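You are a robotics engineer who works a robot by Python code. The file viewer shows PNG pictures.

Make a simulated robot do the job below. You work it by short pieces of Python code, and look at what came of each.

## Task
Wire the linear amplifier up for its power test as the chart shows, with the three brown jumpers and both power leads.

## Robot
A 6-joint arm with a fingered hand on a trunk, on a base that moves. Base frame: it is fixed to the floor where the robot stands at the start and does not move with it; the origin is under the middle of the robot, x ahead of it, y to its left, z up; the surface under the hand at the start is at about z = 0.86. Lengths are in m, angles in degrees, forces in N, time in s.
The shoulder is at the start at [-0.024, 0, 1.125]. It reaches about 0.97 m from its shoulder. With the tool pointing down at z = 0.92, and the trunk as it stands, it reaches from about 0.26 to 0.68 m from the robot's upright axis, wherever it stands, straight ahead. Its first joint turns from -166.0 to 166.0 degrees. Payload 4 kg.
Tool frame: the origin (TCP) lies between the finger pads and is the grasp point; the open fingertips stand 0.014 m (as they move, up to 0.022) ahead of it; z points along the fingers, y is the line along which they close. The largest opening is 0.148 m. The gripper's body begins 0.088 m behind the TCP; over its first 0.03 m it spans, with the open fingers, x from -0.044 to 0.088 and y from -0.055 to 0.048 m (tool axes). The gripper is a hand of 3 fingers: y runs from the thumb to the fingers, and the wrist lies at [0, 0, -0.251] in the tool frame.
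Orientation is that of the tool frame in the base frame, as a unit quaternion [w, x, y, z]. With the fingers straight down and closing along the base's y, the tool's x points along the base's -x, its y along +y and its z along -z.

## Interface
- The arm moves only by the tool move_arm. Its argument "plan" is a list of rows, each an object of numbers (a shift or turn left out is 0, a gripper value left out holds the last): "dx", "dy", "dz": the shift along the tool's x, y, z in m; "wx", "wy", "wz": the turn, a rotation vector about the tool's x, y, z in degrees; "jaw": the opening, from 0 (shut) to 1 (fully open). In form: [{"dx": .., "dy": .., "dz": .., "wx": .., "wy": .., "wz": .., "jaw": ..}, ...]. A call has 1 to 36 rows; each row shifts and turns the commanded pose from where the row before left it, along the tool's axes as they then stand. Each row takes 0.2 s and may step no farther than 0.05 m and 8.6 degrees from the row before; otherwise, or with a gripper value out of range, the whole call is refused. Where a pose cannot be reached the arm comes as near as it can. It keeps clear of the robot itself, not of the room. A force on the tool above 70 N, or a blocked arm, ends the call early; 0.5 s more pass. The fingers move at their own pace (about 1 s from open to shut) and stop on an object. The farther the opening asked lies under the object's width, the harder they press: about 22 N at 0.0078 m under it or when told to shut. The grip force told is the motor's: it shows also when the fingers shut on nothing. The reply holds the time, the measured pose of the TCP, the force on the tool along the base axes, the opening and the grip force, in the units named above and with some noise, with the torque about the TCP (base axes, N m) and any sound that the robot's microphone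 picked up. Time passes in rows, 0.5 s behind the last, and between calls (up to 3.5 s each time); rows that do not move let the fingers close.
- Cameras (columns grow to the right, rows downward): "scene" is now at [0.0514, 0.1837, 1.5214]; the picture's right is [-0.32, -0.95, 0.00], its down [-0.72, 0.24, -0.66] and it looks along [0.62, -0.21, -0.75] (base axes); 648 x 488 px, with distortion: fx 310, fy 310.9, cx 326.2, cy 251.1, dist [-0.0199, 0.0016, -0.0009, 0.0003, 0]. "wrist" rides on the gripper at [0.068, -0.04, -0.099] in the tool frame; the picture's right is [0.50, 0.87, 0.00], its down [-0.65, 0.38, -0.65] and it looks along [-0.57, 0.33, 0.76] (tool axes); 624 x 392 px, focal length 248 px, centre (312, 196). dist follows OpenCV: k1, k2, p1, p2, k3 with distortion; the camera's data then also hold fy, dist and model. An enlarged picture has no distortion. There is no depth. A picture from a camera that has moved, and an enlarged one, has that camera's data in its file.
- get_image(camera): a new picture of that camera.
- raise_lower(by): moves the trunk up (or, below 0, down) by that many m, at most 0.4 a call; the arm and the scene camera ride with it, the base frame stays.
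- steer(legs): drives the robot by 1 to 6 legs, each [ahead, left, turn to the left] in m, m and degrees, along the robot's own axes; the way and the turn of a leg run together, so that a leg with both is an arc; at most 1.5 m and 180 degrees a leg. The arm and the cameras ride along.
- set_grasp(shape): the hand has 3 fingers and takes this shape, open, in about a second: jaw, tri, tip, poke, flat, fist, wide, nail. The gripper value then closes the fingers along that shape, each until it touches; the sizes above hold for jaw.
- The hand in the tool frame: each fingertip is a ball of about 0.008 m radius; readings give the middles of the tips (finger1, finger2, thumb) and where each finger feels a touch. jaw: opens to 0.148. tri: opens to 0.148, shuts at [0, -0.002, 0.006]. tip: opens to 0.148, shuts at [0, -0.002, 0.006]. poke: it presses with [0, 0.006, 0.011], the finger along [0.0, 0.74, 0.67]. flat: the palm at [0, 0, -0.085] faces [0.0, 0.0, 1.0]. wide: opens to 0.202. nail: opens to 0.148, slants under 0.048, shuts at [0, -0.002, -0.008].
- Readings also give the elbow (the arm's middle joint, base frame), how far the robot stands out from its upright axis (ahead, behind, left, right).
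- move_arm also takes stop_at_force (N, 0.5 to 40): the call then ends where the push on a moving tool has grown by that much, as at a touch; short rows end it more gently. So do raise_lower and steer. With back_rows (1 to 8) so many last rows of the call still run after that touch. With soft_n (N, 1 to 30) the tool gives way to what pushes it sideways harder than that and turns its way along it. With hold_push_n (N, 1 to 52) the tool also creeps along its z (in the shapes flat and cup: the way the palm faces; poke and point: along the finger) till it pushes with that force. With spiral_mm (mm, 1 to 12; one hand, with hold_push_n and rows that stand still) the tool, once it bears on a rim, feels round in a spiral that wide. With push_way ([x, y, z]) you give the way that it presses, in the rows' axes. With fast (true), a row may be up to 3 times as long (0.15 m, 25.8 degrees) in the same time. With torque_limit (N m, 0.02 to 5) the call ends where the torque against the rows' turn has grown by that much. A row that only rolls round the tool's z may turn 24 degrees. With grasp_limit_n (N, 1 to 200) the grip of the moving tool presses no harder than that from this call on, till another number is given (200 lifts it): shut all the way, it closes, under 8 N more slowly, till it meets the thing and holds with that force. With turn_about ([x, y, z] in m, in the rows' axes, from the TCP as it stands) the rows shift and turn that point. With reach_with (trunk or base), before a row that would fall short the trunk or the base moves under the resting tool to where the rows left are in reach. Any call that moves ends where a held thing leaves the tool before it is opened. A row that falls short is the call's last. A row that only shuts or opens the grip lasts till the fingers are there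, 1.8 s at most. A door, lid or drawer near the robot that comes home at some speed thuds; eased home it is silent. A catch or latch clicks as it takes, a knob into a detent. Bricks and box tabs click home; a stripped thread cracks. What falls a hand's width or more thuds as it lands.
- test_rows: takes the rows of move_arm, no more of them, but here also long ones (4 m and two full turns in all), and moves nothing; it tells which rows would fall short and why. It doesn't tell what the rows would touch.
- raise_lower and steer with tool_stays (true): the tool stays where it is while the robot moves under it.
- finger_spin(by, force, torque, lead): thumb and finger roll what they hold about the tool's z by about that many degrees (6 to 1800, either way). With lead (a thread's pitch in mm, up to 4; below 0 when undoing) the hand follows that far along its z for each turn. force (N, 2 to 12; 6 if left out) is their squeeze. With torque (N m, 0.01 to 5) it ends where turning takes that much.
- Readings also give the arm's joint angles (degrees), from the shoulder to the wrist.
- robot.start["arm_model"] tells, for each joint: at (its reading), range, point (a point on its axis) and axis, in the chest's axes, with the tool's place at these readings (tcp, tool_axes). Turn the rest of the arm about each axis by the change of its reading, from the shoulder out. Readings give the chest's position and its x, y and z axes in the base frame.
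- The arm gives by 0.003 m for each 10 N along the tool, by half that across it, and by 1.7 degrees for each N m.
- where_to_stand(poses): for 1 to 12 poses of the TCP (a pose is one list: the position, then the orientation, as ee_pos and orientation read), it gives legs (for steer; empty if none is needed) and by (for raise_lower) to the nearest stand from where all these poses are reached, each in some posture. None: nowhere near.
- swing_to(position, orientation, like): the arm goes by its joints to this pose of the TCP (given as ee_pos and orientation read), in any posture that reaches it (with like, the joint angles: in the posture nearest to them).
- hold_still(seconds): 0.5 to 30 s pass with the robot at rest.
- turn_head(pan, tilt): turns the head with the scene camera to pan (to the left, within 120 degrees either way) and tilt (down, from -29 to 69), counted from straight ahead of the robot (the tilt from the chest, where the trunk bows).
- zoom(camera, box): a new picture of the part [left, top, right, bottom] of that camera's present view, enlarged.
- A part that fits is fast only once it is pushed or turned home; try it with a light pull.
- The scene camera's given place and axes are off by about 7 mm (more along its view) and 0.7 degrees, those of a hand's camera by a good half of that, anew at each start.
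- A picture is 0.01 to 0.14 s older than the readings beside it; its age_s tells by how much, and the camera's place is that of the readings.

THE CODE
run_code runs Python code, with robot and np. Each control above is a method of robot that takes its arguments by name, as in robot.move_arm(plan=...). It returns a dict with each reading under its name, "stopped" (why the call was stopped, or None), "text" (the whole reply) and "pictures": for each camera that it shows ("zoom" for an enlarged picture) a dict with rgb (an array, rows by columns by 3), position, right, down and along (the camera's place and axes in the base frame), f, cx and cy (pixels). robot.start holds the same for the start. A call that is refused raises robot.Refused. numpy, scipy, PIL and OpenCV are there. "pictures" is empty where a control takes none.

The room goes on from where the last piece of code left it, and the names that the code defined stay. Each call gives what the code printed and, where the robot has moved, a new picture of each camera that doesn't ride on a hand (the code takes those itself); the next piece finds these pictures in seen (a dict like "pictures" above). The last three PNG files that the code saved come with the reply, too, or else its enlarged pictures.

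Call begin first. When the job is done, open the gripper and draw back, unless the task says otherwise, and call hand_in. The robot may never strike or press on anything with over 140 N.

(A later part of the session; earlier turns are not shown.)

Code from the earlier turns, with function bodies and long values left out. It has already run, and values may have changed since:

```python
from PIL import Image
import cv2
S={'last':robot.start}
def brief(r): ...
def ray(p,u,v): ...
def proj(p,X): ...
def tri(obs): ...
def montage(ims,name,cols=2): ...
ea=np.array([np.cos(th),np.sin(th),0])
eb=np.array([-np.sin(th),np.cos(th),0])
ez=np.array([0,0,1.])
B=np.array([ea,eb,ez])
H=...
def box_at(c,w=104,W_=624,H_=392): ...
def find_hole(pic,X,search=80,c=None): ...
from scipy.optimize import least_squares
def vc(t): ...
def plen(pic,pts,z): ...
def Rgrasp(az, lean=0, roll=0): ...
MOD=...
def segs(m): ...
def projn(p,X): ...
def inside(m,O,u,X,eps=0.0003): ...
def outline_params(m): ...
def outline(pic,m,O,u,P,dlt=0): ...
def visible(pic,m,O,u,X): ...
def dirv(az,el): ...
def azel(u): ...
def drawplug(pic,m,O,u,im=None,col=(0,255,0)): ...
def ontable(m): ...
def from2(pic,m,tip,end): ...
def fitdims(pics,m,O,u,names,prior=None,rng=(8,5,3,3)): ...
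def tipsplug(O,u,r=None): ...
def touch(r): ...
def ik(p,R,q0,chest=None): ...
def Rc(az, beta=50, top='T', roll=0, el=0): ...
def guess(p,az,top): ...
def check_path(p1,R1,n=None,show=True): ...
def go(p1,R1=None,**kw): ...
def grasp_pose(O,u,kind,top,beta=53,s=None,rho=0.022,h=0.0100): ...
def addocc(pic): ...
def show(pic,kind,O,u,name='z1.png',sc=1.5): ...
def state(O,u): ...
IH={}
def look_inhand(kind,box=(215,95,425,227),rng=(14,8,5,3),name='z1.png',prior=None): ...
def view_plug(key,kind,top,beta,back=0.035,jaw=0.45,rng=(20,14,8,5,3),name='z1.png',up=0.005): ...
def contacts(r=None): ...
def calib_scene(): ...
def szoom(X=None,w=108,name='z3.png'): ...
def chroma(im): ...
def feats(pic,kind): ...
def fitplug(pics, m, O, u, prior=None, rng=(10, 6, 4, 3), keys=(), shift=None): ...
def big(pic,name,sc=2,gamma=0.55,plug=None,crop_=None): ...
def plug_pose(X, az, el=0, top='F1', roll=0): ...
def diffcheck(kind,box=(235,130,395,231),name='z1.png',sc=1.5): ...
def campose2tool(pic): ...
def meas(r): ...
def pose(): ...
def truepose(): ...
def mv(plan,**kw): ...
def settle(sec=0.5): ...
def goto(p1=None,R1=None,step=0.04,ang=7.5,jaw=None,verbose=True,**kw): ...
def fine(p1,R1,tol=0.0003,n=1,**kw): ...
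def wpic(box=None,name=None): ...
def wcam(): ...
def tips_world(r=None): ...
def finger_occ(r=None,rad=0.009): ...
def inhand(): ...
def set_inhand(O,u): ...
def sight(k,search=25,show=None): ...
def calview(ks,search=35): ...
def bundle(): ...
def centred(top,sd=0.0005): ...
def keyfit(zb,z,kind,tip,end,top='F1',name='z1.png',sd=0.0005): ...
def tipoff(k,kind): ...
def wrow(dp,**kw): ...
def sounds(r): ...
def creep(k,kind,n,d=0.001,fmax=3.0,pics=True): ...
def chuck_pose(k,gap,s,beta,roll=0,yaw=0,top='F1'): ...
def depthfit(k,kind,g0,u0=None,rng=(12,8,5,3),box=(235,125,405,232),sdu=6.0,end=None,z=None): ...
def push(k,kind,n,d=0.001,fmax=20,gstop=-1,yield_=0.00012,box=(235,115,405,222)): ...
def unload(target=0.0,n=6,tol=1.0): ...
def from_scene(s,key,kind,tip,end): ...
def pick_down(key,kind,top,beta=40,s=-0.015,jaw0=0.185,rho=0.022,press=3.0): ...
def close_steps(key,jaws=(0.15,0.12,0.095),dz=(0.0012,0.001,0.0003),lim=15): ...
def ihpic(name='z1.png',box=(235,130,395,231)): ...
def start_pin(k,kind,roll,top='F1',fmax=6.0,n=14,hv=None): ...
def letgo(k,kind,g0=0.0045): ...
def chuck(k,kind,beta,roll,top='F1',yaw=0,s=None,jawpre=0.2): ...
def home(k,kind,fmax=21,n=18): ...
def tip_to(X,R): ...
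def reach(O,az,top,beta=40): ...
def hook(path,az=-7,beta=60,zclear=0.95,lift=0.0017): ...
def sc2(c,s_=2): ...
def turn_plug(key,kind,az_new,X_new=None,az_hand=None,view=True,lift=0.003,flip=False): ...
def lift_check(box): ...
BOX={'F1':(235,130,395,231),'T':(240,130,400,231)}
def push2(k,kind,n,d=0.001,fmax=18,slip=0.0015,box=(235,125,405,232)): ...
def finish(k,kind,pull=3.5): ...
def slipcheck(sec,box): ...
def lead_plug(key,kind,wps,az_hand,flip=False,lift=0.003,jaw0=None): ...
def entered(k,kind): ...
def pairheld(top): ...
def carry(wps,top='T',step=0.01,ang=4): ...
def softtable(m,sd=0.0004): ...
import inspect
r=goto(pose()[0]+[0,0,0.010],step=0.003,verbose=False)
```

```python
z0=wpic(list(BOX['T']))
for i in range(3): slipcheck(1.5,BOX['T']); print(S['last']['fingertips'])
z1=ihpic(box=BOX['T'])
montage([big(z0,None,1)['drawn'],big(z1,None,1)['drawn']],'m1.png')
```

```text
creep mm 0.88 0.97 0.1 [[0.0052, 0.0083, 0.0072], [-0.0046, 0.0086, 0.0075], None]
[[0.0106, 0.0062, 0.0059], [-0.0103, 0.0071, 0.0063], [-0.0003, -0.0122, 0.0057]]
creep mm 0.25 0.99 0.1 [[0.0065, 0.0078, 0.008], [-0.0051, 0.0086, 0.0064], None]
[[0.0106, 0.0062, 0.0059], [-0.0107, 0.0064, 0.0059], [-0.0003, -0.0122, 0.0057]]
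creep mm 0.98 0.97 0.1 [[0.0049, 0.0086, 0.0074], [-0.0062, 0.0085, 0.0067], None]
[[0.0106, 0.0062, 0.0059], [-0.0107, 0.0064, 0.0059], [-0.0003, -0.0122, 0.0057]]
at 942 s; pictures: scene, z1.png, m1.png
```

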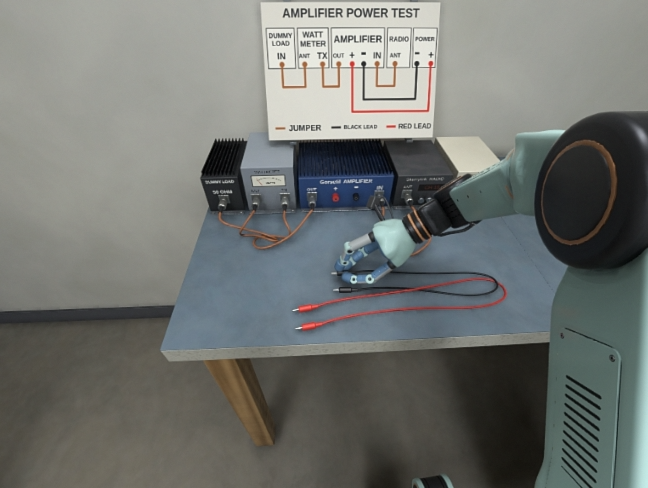

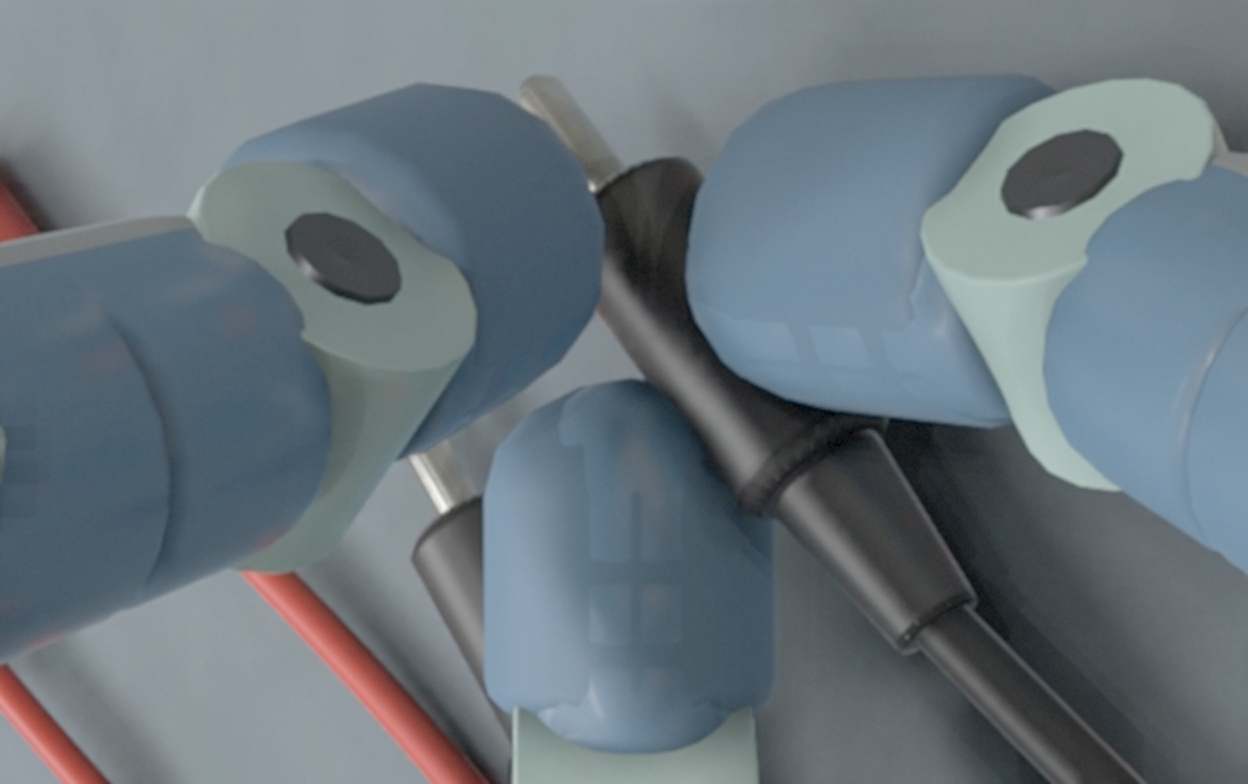

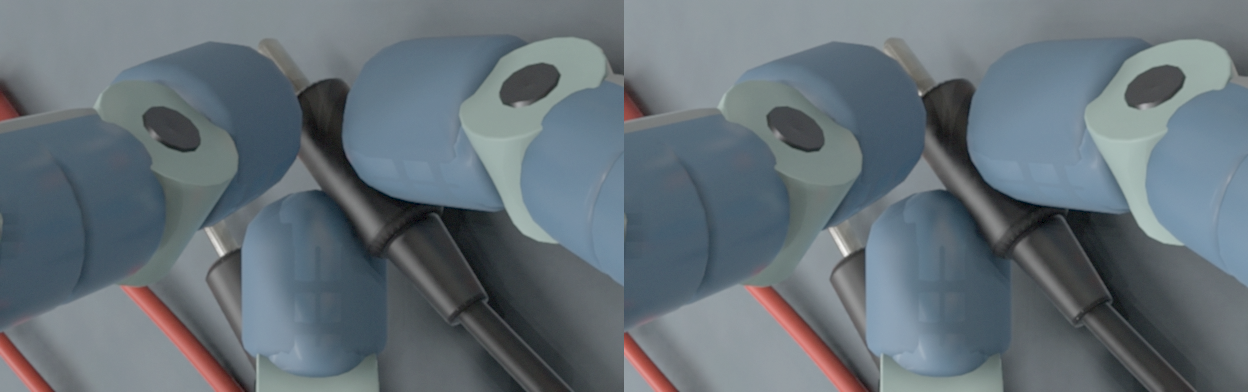

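```python
def track(z,T,c0):
    g=np.log(z['rgb'].astype(np.float32).sum(2)+30); R_=cv2.matchTemplate(g,T,cv2.TM_CCOEFF_NORMED); _,mx,_,loc=cv2.minMaxLoc(R_); return np.array(loc)-c0,mx
z0=wpic(list(BOX['T'])); g0=np.log(z0['rgb'].astype(np.float32).sum(2)+30)
T1=g0[270:340,430:510]; T2=g0[25:75,245:300]
for i in range(8):
    r=settle(1.2); z=wpic(list(BOX['T']))
    print(track(z,T1,(430,270)),track(z,T2,(245,25)),r['fingertips'][:2],[t is not None for t in r['touch']])
ihpic(box=BOX['T'])
```

```text
(array([ 4, -2]), 0.9693565368652344) (array([-1,  0]), 0.9834504127502441) [[0.0106, 0.0062, 0.0059], [-0.0107, 0.0064, 0.0059]] [True, True, False]
(array([ 7, -4]), 0.9282817244529724) (array([-2, -1]), 0.9735327363014221) [[0.0106, 0.0062, 0.0059], [-0.0111, 0.0069, 0.0058]] [True, True, False]
(array([ 3, -1]), 0.9734676480293274) (array([1, 1]), 0.9915276169776917) [[0.0106, 0.0062, 0.0059], [-0.0102, 0.0059, 0.0063]] [True, True, False]
(array([ 5, -5]), 0.9435861706733704) (array([-1,  0]), 0.9782189726829529) [[0.0106, 0.0062, 0.0059], [-0.0102, 0.0059, 0.0063]] [True, True, False]
(array([ 5, -4]), 0.9463788866996765) (array([0, 0]), 0.9746223092079163) [[0.0106, 0.0062, 0.0059], [-0.0102, 0.0059, 0.0063]] [True, True, False]
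(array([5, 0]), 0.9787909984588623) (array([2, 1]), 0.947439968585968) [[0.0106, 0.0061, 0.0053], [-0.0102, 0.0059, 0.0063]] [True, True, False]
(array([ 7, -5]), 0.9205721616744995) (array([3, 2]), 0.9805310368537903) [[0.0117, 0.0067, 0.0062], [-0.0102, 0.0059, 0.0063]] [True, True, False]
(array([ 5, -5]), 0.95328688621521) (array([-1,  0]), 0.9843865633010864) [[0.0109, 0.0055, 0.0061], [-0.0102, 0.0059, 0.0063]] [True, True, False]
at 952 s; pictures: scene, z1.png
```

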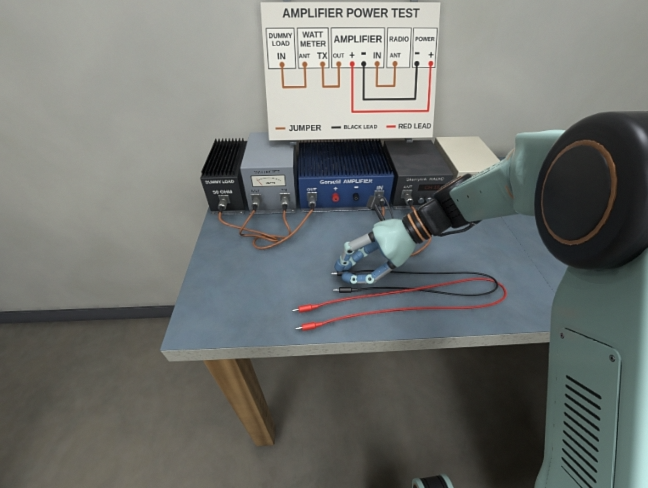

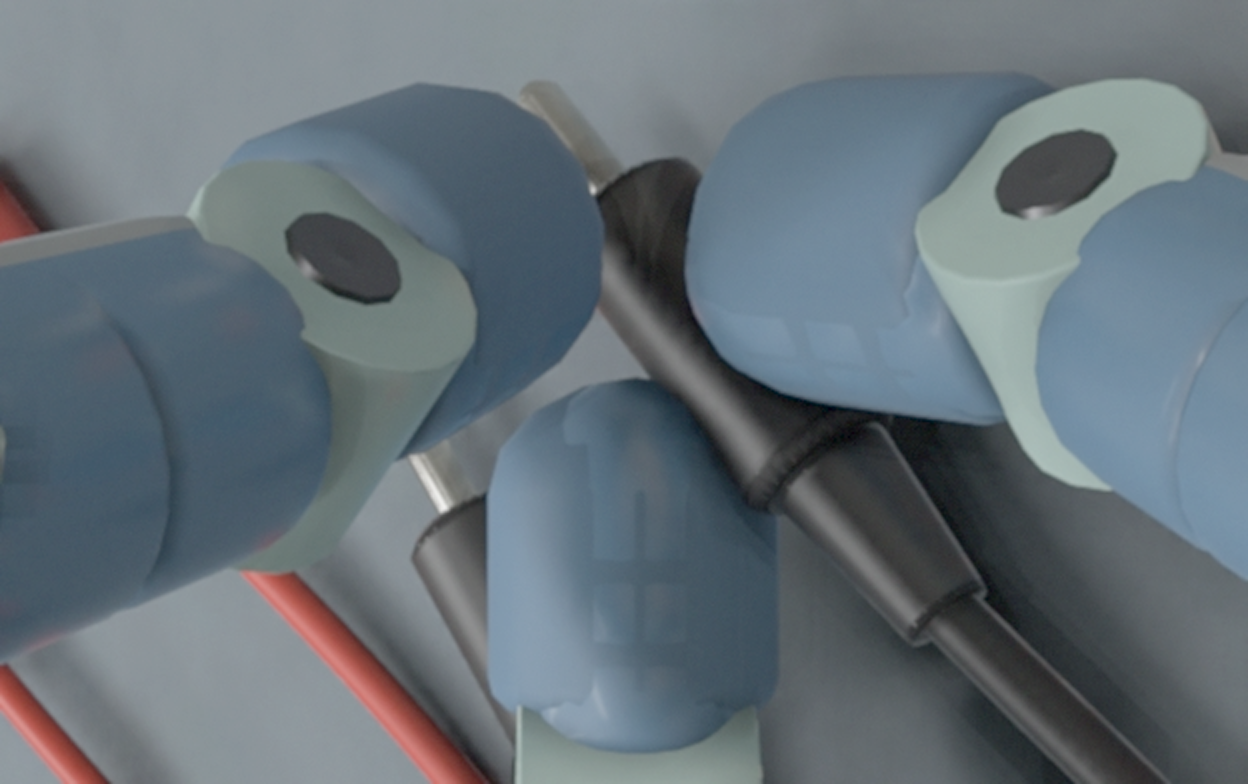

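```python
r=goto(pose()[0]-[0,0,0.007],step=0.003,verbose=False,stop_at_force=4); print(r['stopped'])
for i in range(10):
    r=mv([wrow([0,0,-0.001]),{},{}]); print(pose()[0][2].round(4),r['ee_pos'][2],r['mean force'],r['fingertips'],r['touch'])
    if r['mean force'][2]>4: break
za=big(wpic(list(BOX['T'])),None,1)['drawn']
r=mv([wrow([0,0,-0.0007],jaw=0.038),{},{}],grasp_limit_n=15); r=settle(); print(r['grip_force'],r['width'],r['mean force'],r['fingertips'],r['touch'])
zb=big(wpic(list(BOX['T'])),None,1)['drawn']
montage([za,zb],'m1.png')
```

```text
None
0.8798 0.8795 [-0.02, -0.2, 0.02] [[0.0117, 0.0061, 0.0055], [-0.0106, 0.0073, 0.006], [-0.0003, -0.0122, 0.0057]] [[0.0044, 0.009, 0.007], [-0.0044, 0.0082, 0.0071], None]
0.8788 0.8788 [0.02, -0.07, 0.22] [[0.0117, 0.0061, 0.0055], [-0.0112, 0.0061, 0.0056], [-0.0003, -0.0122, 0.0057]] [[0.0046, 0.0081, 0.0065], [-0.006, 0.0081, 0.0067], None]
0.8778 0.8783 [-0.28, -0.37, 1.57] [[0.0117, 0.0061, 0.0055], [-0.0112, 0.0061, 0.0056], [-0.0003, -0.0122, 0.0057]] [[0.0053, 0.0073, 0.007], [-0.0056, 0.007, 0.0065], None]
0.8768 0.8778 [-0.42, -0.15, 2.38] [[0.0109, 0.0048, 0.0059], [-0.0102, 0.0044, 0.006], [-0.0003, -0.0122, 0.0057]] [[0.0061, 0.0071, 0.006], [-0.0056, 0.0068, 0.0063], None]
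0.8758 0.8776 [0.07, 0.79, 5.55] [[0.0109, 0.0048, 0.0059], [-0.0108, 0.0059, 0.0061], [-0.0003, -0.0122, 0.0057]] [[0.006, 0.0074, 0.0063], [-0.0062, 0.0069, 0.0067], None]
6.3 0.0082 [-0.11, -0.68, 1.08] [[0.0097, 0.0031, 0.0045], [-0.0109, 0.0027, 0.0052], [0.0001, -0.007, 0.0029]] [[0.0052, 0.0025, 0.0058], [-0.0066, 0.0042, 0.0057], None]
at 959 s; pictures: scene, m1.png
```

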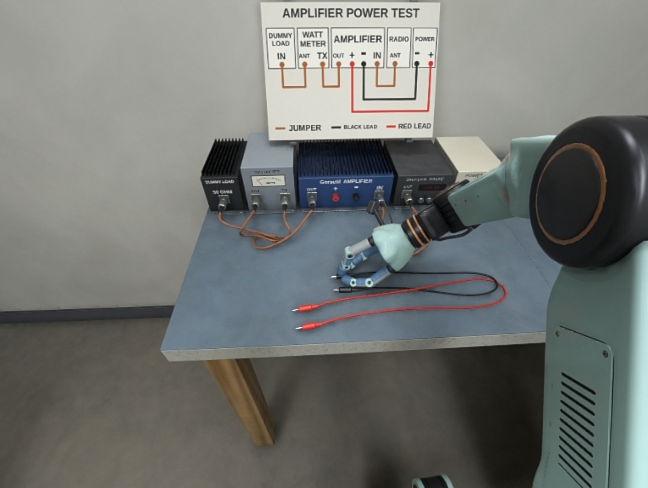

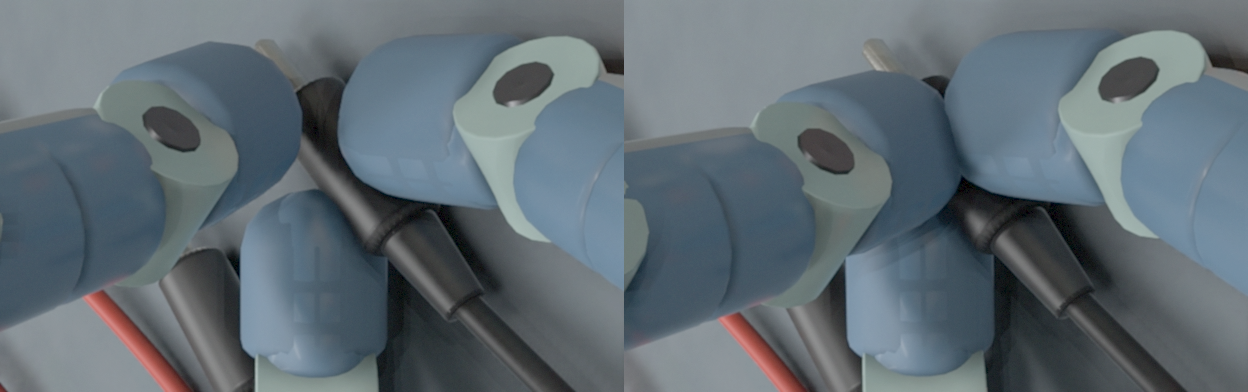

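```python
for i in range(4):
    r=mv([wrow([0,0,-0.001]),{},{}]); print(pose()[0][2].round(4),r['ee_pos'][2],r['grip_force'],r['mean force'],r['fingertips'],r['touch'])
    if r['mean force'][2]>4: break
za=big(wpic(list(BOX['T'])),None,1)['drawn']
r=goto(pose()[0]+[0,0,0.016],step=0.002,verbose=False); print(r['stopped']); r=settle(); print(r['grip_force'],r['width'],r['mean force'],r['fingertips'],r['touch'])
z0=wpic(list(BOX['T'])); g0=np.log(z0['rgb'].astype(np.float32).sum(2)+30)
T1=g0[250:320,410:490]
for i in range(3):
    r=settle(1.2); z=wpic(list(BOX['T']))
    print(track(z,T1,(410,250)),r['grip_force'],r['fingertips'],[t is not None for t in r.get('touch',[])])
montage([za,big(z0,None,1)['drawn']],'m1.png')
ihpic(box=BOX['T'])
```

```text
0.8742 0.8747 5.7 [-0.1, -0.34, 2.56] [[0.0105, 0.0018, 0.0043], [-0.0114, 0.0018, 0.0046], [-0.0004, -0.0067, 0.0043]] [[0.0047, 0.0029, 0.006], [-0.0051, 0.0038, 0.0062], [0.0021, -0.0015, 0.0061]]
0.8732 0.8762 6.3 [0.19, 0.13, 4.62] [[0.0105, 0.0018, 0.0043], [-0.0114, 0.0018, 0.0046], [0.0001, -0.0065, 0.0025]] [[0.0051, 0.0031, 0.0064], [-0.006, 0.0029, 0.0063], [0.001, -0.0023, 0.006]]
stopped in row 7: the held thing left the tool; the commanded pose is now the measured one
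7.3 0.0084 [0.07, 0.24, -0.36] [[0.0098, 0.0028, 0.005], [-0.0102, 0.0027, 0.005], [0.0, -0.0072, 0.0031]] [[0.0048, 0.0031, 0.0059], [-0.0061, 0.0035, 0.0055], None]
(array([ 0, -1]), 0.9784523844718933) 7.0 [[0.0098, 0.0028, 0.005], [-0.0102, 0.0027, 0.005], [0.0, -0.0072, 0.0031]] [True, True, False]
(array([ 1, -3]), 0.9762688279151917) 7.1 [[0.0099, 0.0019, 0.0047], [-0.0102, 0.0027, 0.005], [0.0, -0.0072, 0.0031]] [True, True, False]
(array([ 1, -3]), 0.9743378162384033) 7.4 [[0.0099, 0.0019, 0.0047], [-0.0102, 0.0027, 0.005], [0.0, -0.0072, 0.0031]] [True, True, False]
at 967 s; pictures: scene, m1.png, z1.png
```

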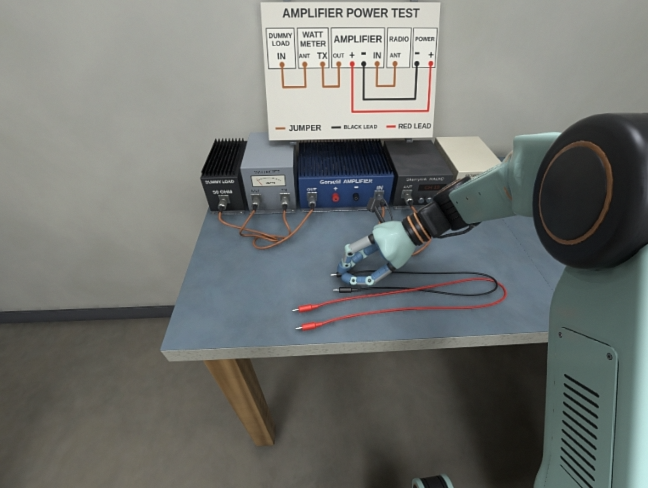

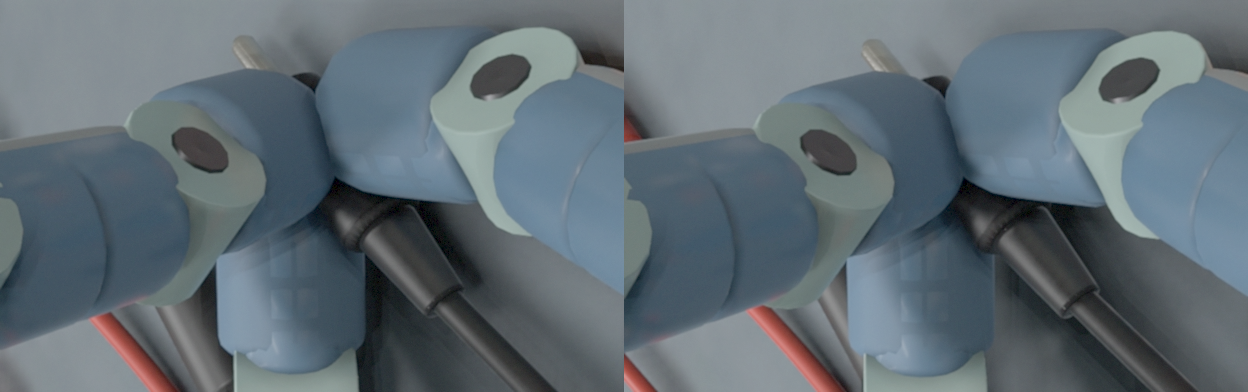

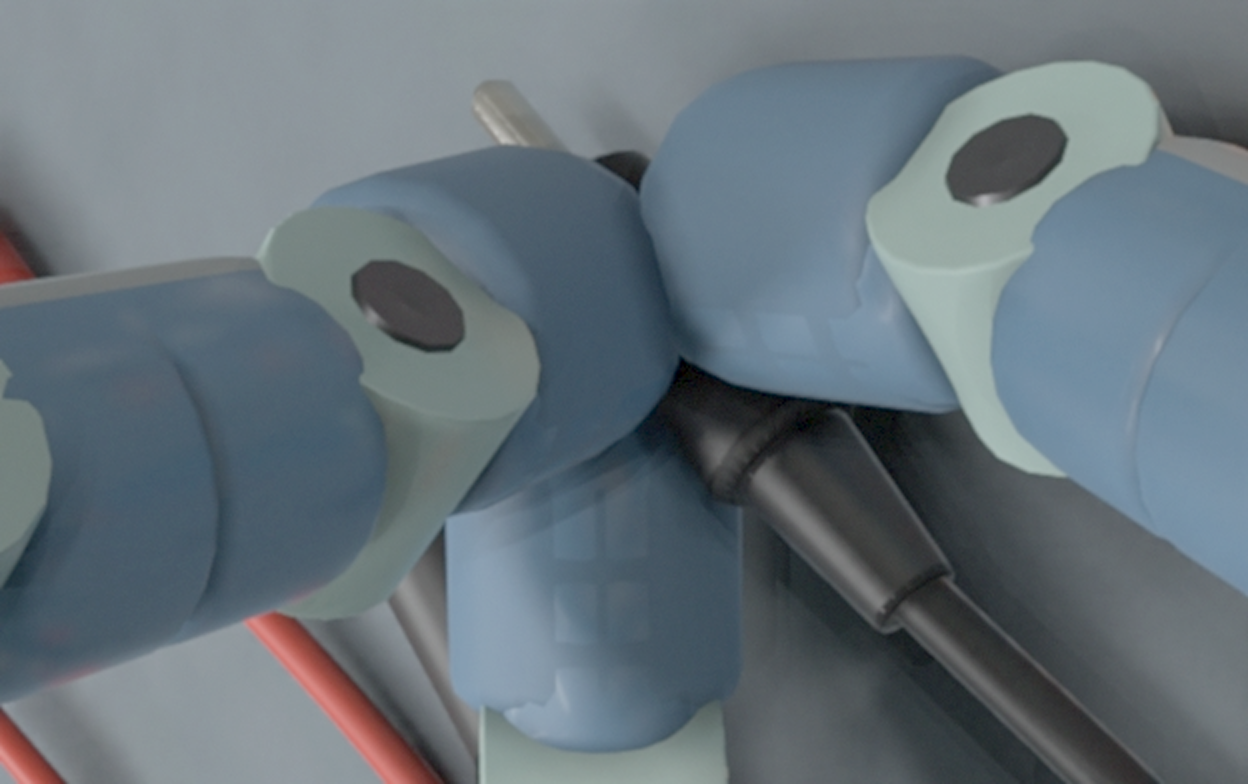

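```python
keyfit(S['zb'],S['z'],'B',(497,98),(914,602),top='T'); print(inhand())
print(H['PM'],H['PP'],H['AM'],H['AP'])
s=szoom(pose()[0],80,'z3.png'); big(s,'z3.png',1.5,plug=('B',)+inhand())
```

```text
in hand [-1.  -3.8 19.7] [-0.039 -0.608  0.793] azel [88.5 -0.5] moved [-0.2  0.4  4.1] e 0.54 [[-15.8, -10.3, 4.7], [-15.2, 9.8, 3.8], [-11.1, -0.5, 12.9]]
(array([0.4868, 0.0964, 0.8732]), array([ 0.0262,  0.9996, -0.0086]))
[ 0.6643 -0.2851  0.9027] [ 0.6579 -0.3367  0.9027] [0.7005 0.0034 0.9027] [0.707  0.055  0.9027]
at 967 s; pictures: z1.png, z3.png
```

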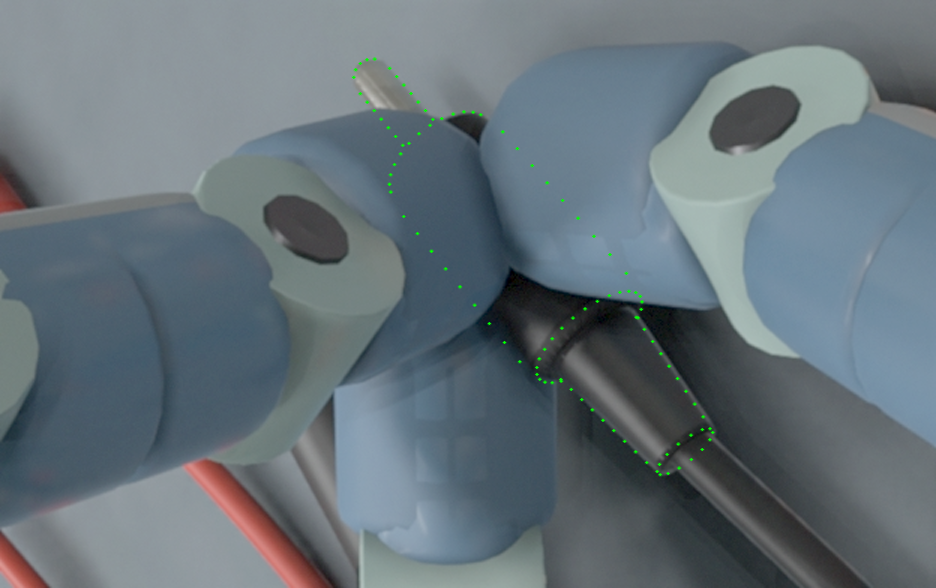

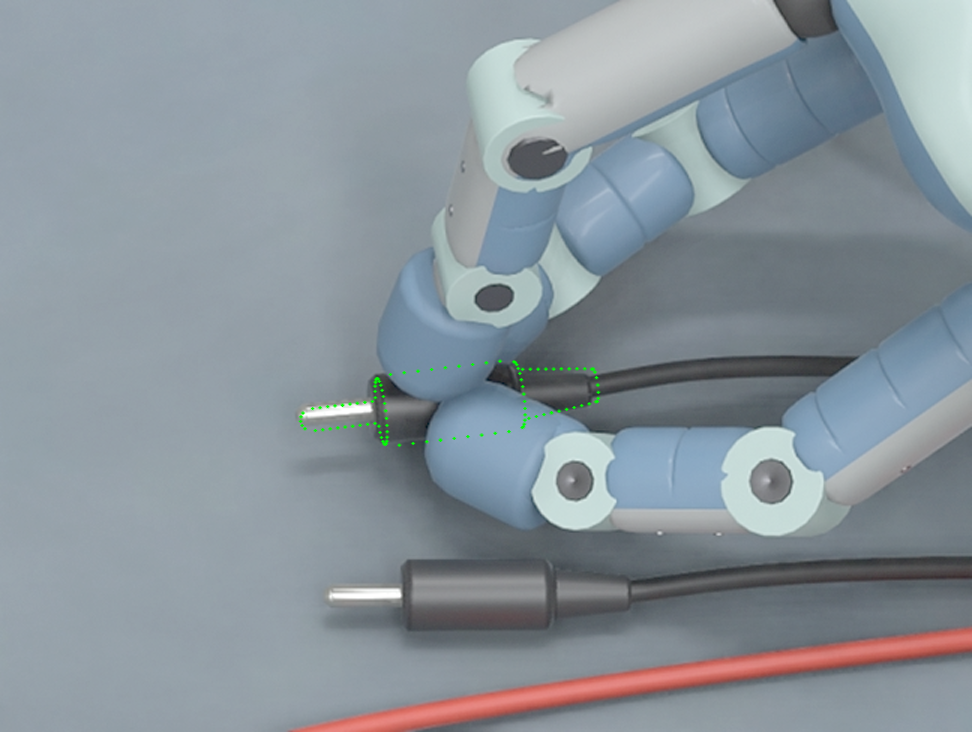

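```python
ok=carry([((0.487,0.09,0.935),86,0),((0.535,0.01,0.95),62,0),((0.57,-0.11,0.95),35,0)],top='T'); print(ok)
ihpic(box=BOX['T']); w=wpic(name='z2.png')
```

```text
carried [30.5, 12.4, 0.0, 105.3, 76.5, 51.1, 65.7] 7.1 [0.07, -0.36, 0.07] [[0.0044, 0.0033, 0.0066], [-0.0057, 0.0037, 0.0055], None]
True
at 974 s; pictures: scene, z1.png, z2.png
```

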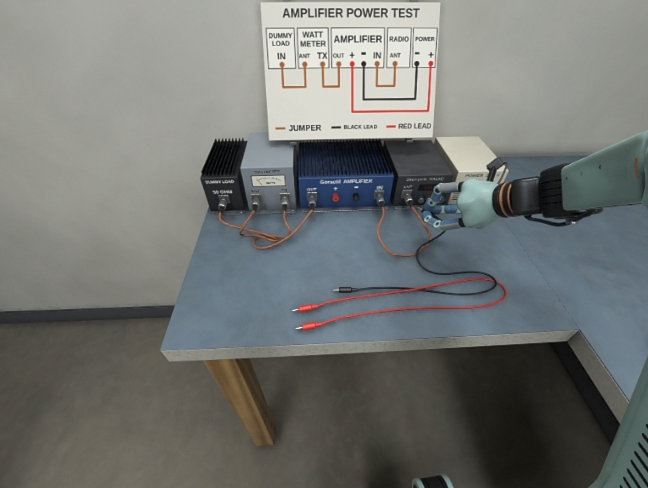

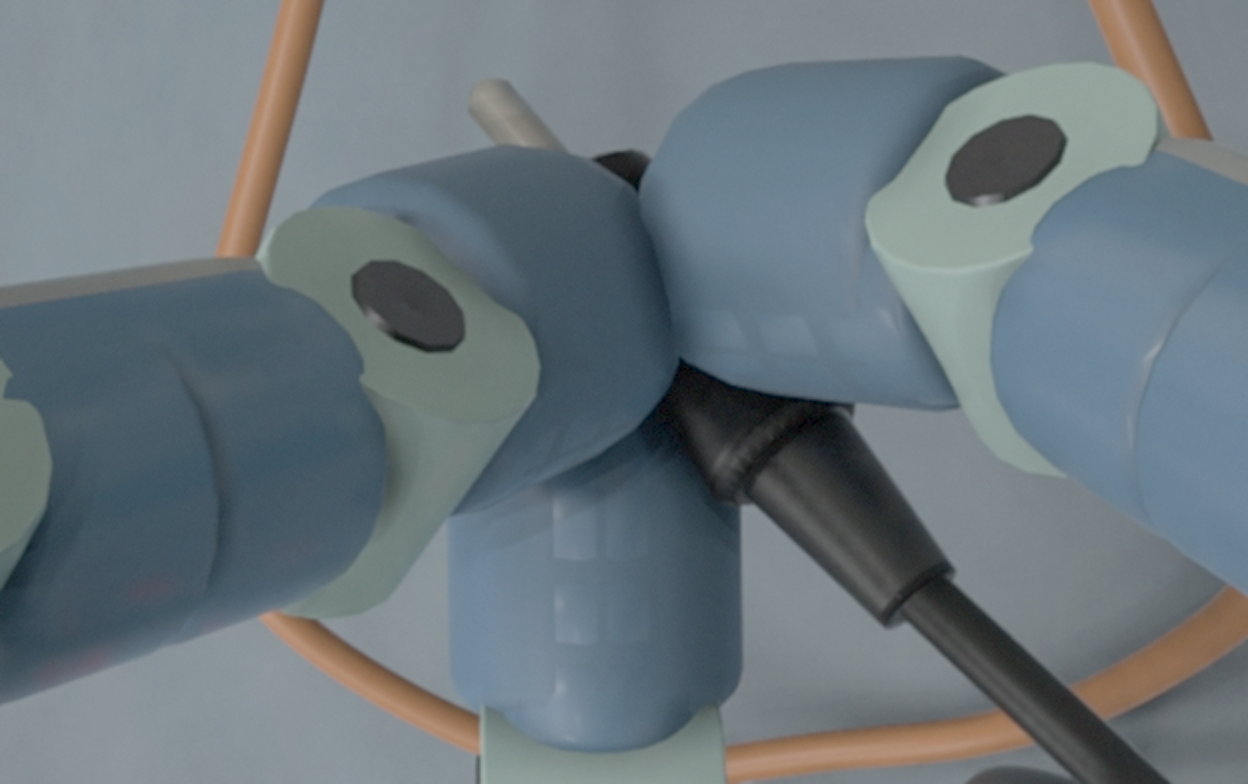

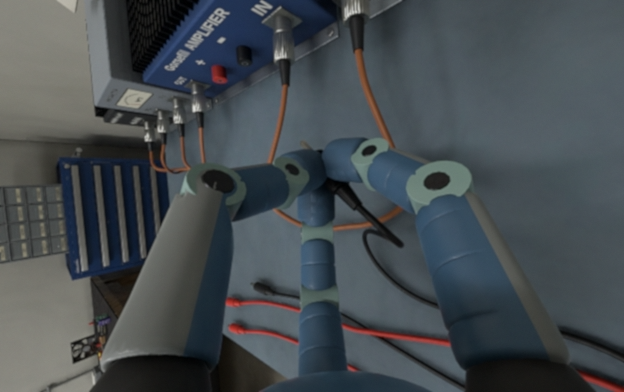

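```python
k='PM'
ok=carry([((0.59,-0.21,0.945),12,3),(H[k]-0.06*ea+0.015*ez,-7.2,5),(H[k]-0.035*ea-0.004*ez-0.006*eb,-7.2,5)],top='T'); print(ok)
hv,sc,im=sight(k); Image.fromarray(im).save('z3.png')
ihpic(box=BOX['T']); w=wpic(name='z2.png')
```

```text
carried [31.9, 22.2, 0.0, 98.7, 97.4, 23.4, 76.0] 7.1 [0.35, -0.01, 0.15] [[0.0049, 0.0027, 0.0065], [-0.005, 0.0038, 0.0056], None]
True
sight PM score 76 occ False offset [ 0.    1.23 -1.14]
at 980 s; pictures: scene, z3.png, z1.png, z2.png
```

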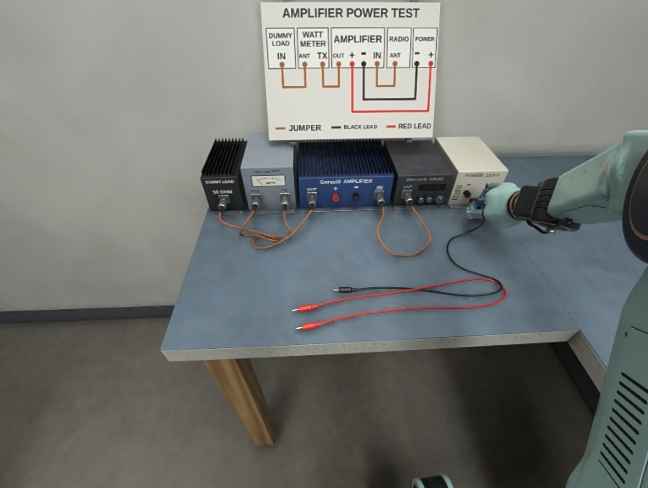

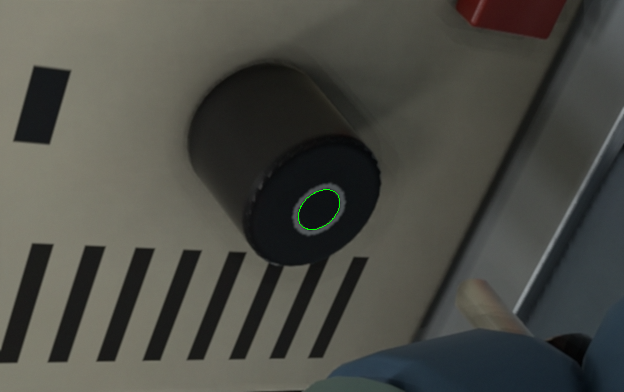

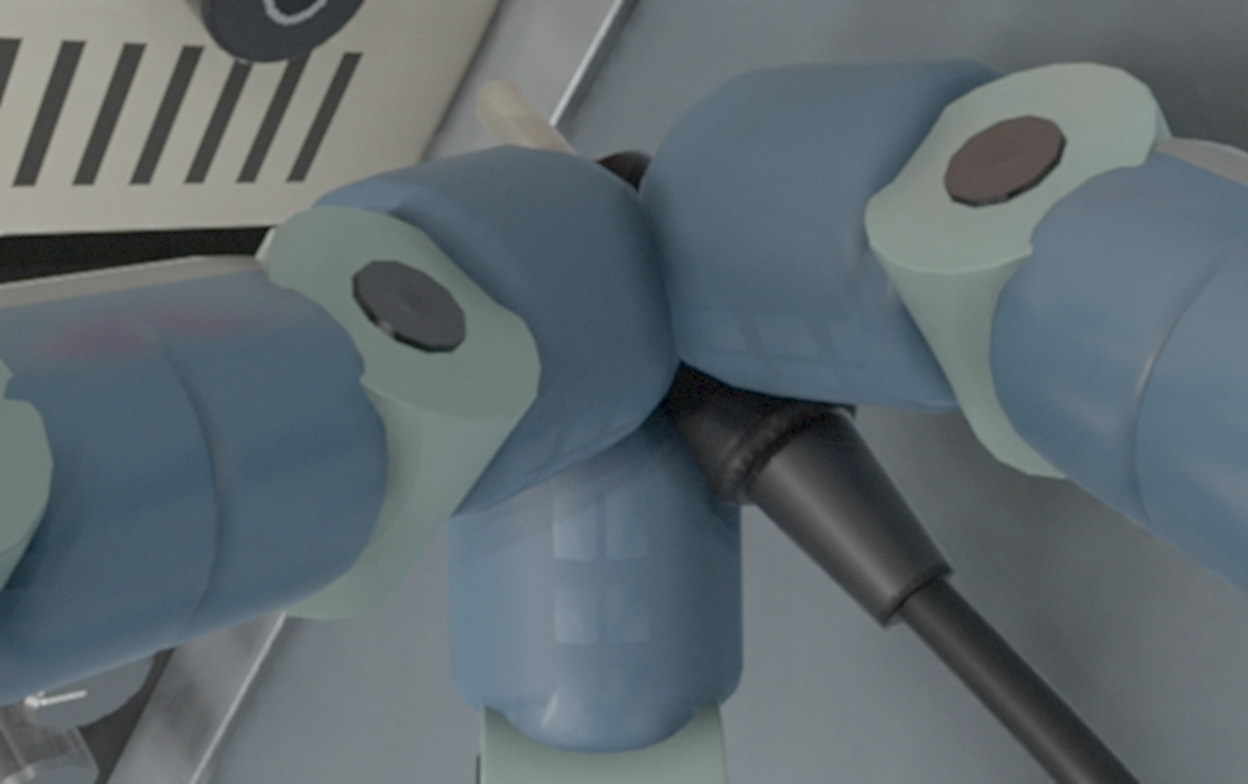

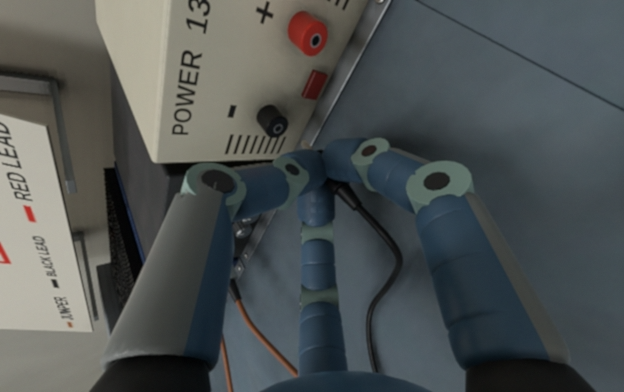

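```python
keyfit(S['zb'],S['z'],'B',(501,98),(914,602),top='T',name=None)
m=MOD['B']
fine(*plug_pose(0.5*(hv+H[k])-(m['pin']+0.007)*ea,-7.2,roll=5,top='T'),step=0.005)
h2,sc,im=sight(k,search=12); Image.fromarray(im).save('z2.png')
s=szoom(H[k]-0.01*ea,54,'z3.png'); q=big(s,None,2,plug=('B',)+inhand()); im=q['drawn'].copy()
for X,c in ((H[k],(0,255,255)),(h2,(255,0,255))):
    x=proj(q,X); cv2.circle(im,(int(round(x[0])),int(round(x[1]))),2,c,-1)
Image.fromarray(im).save('z3.png'); print(tipoff(k,'B'))
```

```text
in hand [-1.6 -3.1 21.3] [-0.024 -0.625  0.78 ] azel [-8.1  1.4] moved [ 0.9  0.7 -1.5] e 0.44 [[-16.4, -11.4, 5.9], [-16.1, 8.7, 6.2], [-12.2, -1.9, 13.3]]
t 980.7 pos [0.6122, -0.2839, 0.9098] q [0.306, -0.569, 0.692, -0.321] F [-0.4, 0.8, 0.4] T [0.02, 0.01, -0.03] w 0.0082 g 6.8 stop stopped in row 2: the held thing left the tool; the commanded pose is now the measured one
    ['touch: [[0.0045, 0.0034, 0.0059], [-0.005, 0.0036, 0.0058], -]', "joints allow a turn about the tool's z of: [90.0, -250.0]", 'stopped in row 2: the held thing left the tool; the commanded pose is now the measured one']
sight PM score 75 occ False offset [-0.    1.18 -0.66]
[-19.7  -4.7  -3.8]
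at 981 s; pictures: scene, z2.png, z3.png
```

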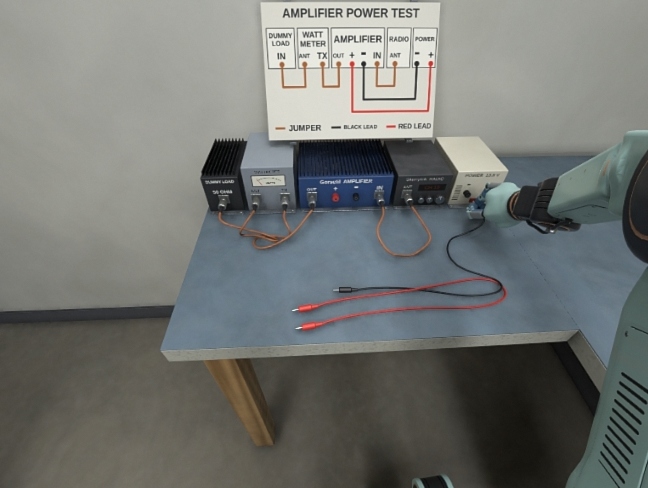

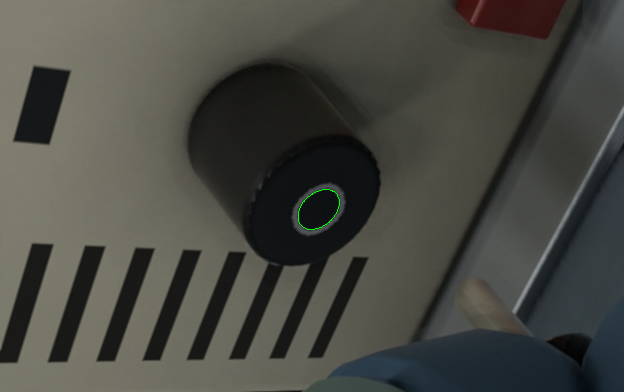

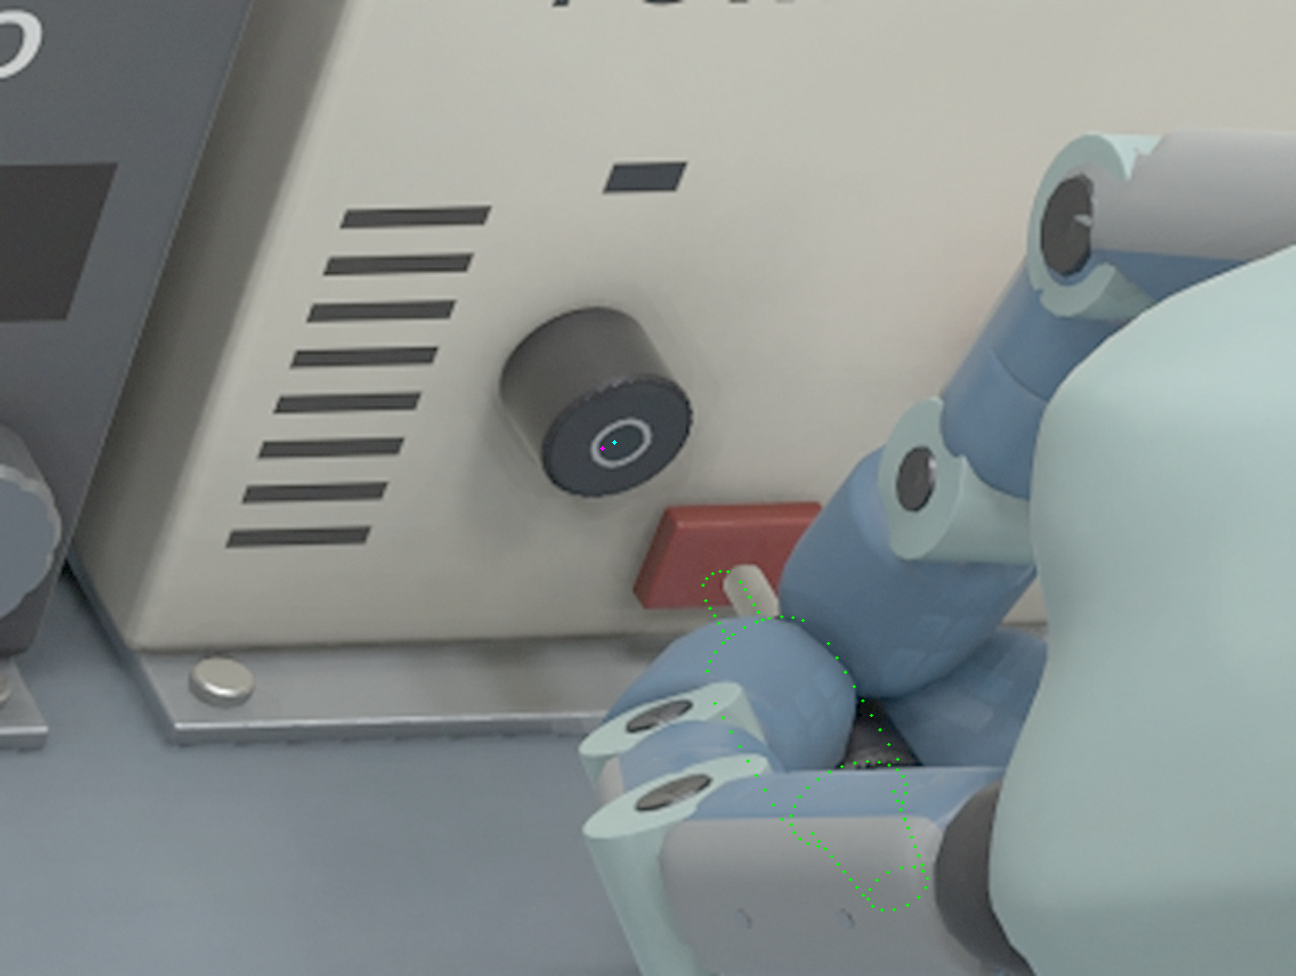

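```python
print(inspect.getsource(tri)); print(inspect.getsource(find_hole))
settle(); settle()
zw=ihpic(box=BOX['T']); zb=S['zb']
s=szoom(H[k]-0.01*ea,54,None); q=big(s,None,2)
h2,sc,im=sight(k,search=12); zh=wpic(box_at(proj(wcam(),H[k])))
Xt=tri([zb,q],[(501,98),(745,582)]); Xh=tri([zh,q],[proj(zh,h2),(621,442)])
print(Xt,Xh)
```

```text
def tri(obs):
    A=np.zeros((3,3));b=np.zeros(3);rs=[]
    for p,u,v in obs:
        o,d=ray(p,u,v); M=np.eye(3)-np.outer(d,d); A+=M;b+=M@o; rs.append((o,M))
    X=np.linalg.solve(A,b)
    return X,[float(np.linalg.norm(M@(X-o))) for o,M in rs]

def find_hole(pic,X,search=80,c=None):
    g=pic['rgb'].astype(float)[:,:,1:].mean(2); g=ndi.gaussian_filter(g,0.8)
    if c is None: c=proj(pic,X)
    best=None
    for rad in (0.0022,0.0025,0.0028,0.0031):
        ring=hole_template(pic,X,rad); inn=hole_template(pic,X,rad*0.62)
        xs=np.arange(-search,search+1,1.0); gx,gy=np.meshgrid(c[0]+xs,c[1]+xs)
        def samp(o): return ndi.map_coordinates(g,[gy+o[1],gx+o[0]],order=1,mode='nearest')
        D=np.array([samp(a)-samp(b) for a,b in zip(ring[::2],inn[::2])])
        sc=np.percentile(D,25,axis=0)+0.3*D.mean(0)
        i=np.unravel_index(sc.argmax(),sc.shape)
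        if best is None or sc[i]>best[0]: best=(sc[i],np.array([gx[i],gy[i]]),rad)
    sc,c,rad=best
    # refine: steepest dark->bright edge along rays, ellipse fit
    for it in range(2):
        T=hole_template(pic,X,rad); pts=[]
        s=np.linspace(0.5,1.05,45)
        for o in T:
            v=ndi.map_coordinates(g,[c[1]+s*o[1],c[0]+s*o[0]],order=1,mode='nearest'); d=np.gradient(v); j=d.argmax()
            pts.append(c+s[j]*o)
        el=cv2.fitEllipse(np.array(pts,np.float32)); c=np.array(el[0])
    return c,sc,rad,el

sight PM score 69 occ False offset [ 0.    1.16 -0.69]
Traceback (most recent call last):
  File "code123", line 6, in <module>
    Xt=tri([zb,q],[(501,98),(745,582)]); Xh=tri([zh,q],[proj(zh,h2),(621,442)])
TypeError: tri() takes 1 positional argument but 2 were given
at 982 s; pictures: scene, z1.png
```

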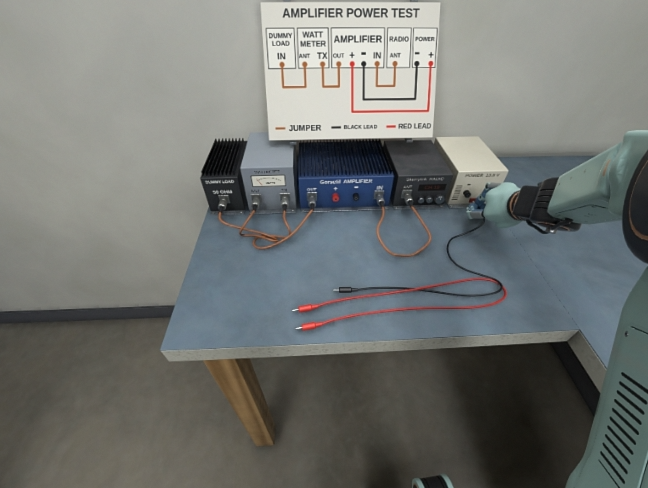

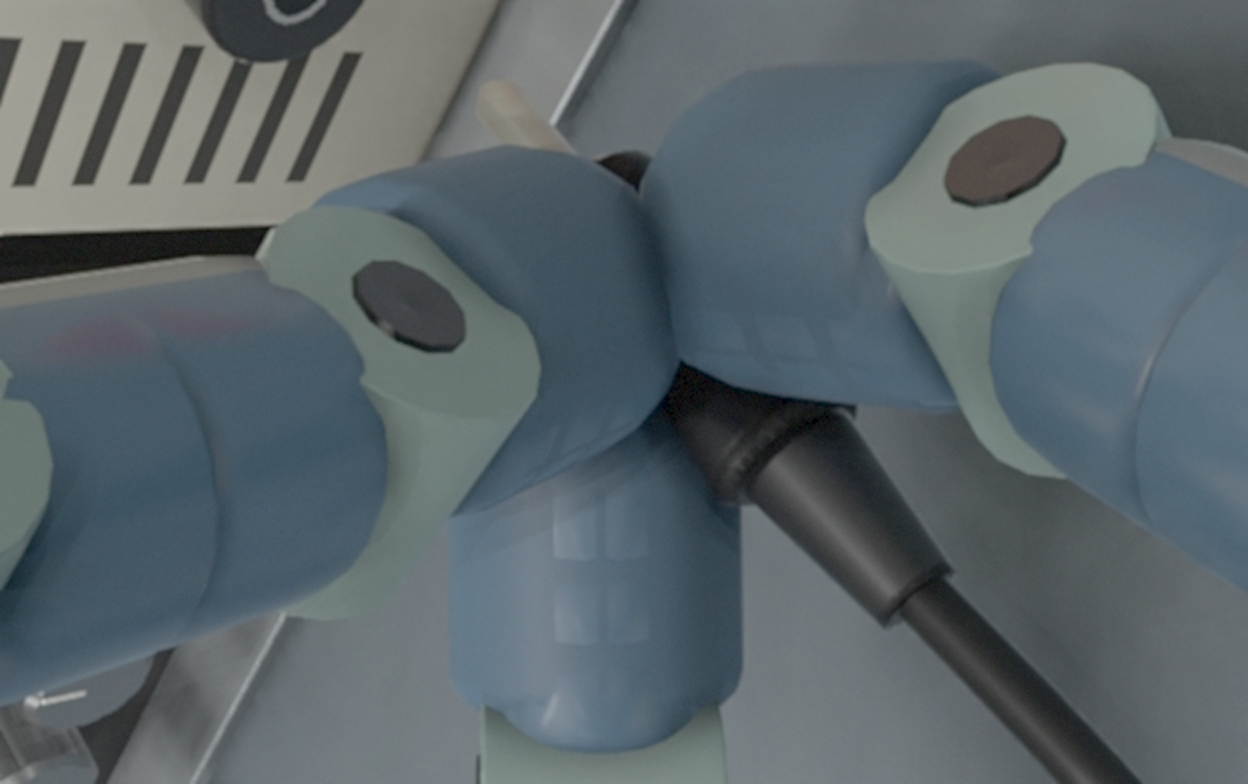

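```python
Xt,e1=tri([(zb,501,98),(q,745,582)]); Xh,e2=tri([(zh,)+tuple(proj(zh,h2)),(q,621,442)])
O,u=inhand(); Tm=O+(m['pin']-m['pr'])*u
print('tip tri - model',np.round(B@(Xt-Tm)*1000,1),np.round(np.array(e1)*1000,2)); print('hole tri - H',np.round(B@(Xh-H[k])*1000,1),np.round(np.array(e2)*1000,2))
print('tip-hole',np.round(B@(Xt-Xh)*1000,1))
print(B@ray(zb,501,98)[1],B@ray(q,745,582)[1])
```

```text
tip tri - model [-1.4 -1.4  1.8] [0.04 0.04]
hole tri - H [-1.5  0.1  0.9] [0.18 0.18]
tip-hole [-21.5  -6.2  -2.9]
[ 0.5895  0.4472 -0.6727] [ 0.7033 -0.4717 -0.5318]
at 982 s; pictures: none, as the robot has not moved
```

```python
def unb(qb,z,c):
    sc=qb['f']/z['f']; return ((c[0]-qb['cx'])/sc+z['cx'],(c[1]-qb['cy'])/sc+z['cy'])
def fit2(zb,q,tipw,endw,tips,kind='B',top='T'):
    m=MOD[kind]; O0,u0=inhand(); cen=centred(top,0.0005)
    def f(x):
        O=x[:3]/1000; u=dirv(*x[3:5]); T=O+(m['pin']-m['pr'])*u; E=O-(m['L']+m['bl'])*u
        return np.concatenate([(proj(zb,T)-tipw)/3,(proj(zb,E)-endw)/5,(proj(q,T)-tips)/3,cen(O,u)])
    so=least_squares(f,np.concatenate([O0*1000,azel(u0)])); O=so.x[:3]/1000; u=dirv(*so.x[3:5]); set_inhand(O,u)
    print('fit2',np.round(IH['O']*1000,1),np.round(IH['u'],3),np.round(azel(u),1),'res',np.round(so.fun,1),tipsplug(O,u).tolist())
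def gof(p,R,top='T',**kw):
    for i in range(5):
        r=goto(p,R,verbose=False,**kw)
        if not r['stopped']: return r
        if 'left the tool' not in r['stopped']: brief(r); return r
        settle(); settle()
        assert pairheld(top),'lost the plug'
    return r
fit2(zb,q,(501,98),(914,602),(745,582))
Ht=Xh.copy()
gof(*plug_pose(Ht-(m['pin']+0.004)*ea,-7.2,roll=5,top='T'),step=0.004); settle(); settle(); gof(*plug_pose(Ht-(m['pin']+0.004)*ea,-7.2,roll=5,top='T'),step=0.004); settle()
def look2(k,Ht,kind='B'):
    O,u=inhand()
    zw=wpic(box_at(proj(wcam(),Ht-0.004*ea),70)); qw=big(zw,None,1.5,plug=(kind,O,u))
    s=szoom(Ht-0.004*ea,54,None); q=big(s,None,2,plug=(kind,O,u),crop_=(170,120,480,380))
    for p_,nm in ((qw,'z1.png'),(q,'z2.png')):
        im=p_['drawn'].copy(); x=proj(p_,Ht); cv2.circle(im,(int(round(x[0])),int(round(x[1]))),2,(255,0,255),-1); Image.fromarray(im).save(nm)
    print('tip-hole',np.round(B@(O+MOD[kind]['pin']*u-Ht)*1000,1)); return qw,q
qw,q=look2(k,Ht)
```

```text
fit2 [-0.2 -3.9 19.1] [-0.027 -0.608  0.794] [-7.9  0.1] res [-0.2 -0.2  0.1  0.5 -0.3  0.2 -0.7] [[-15.3, -9.9, 3.6], [-15.0, 10.2, 3.9], [-11.2, -0.5, 11.1]]
tip-hole [-4.2  0.  -0.1]
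at 985 s; pictures: scene, z1.png, z2.png
```

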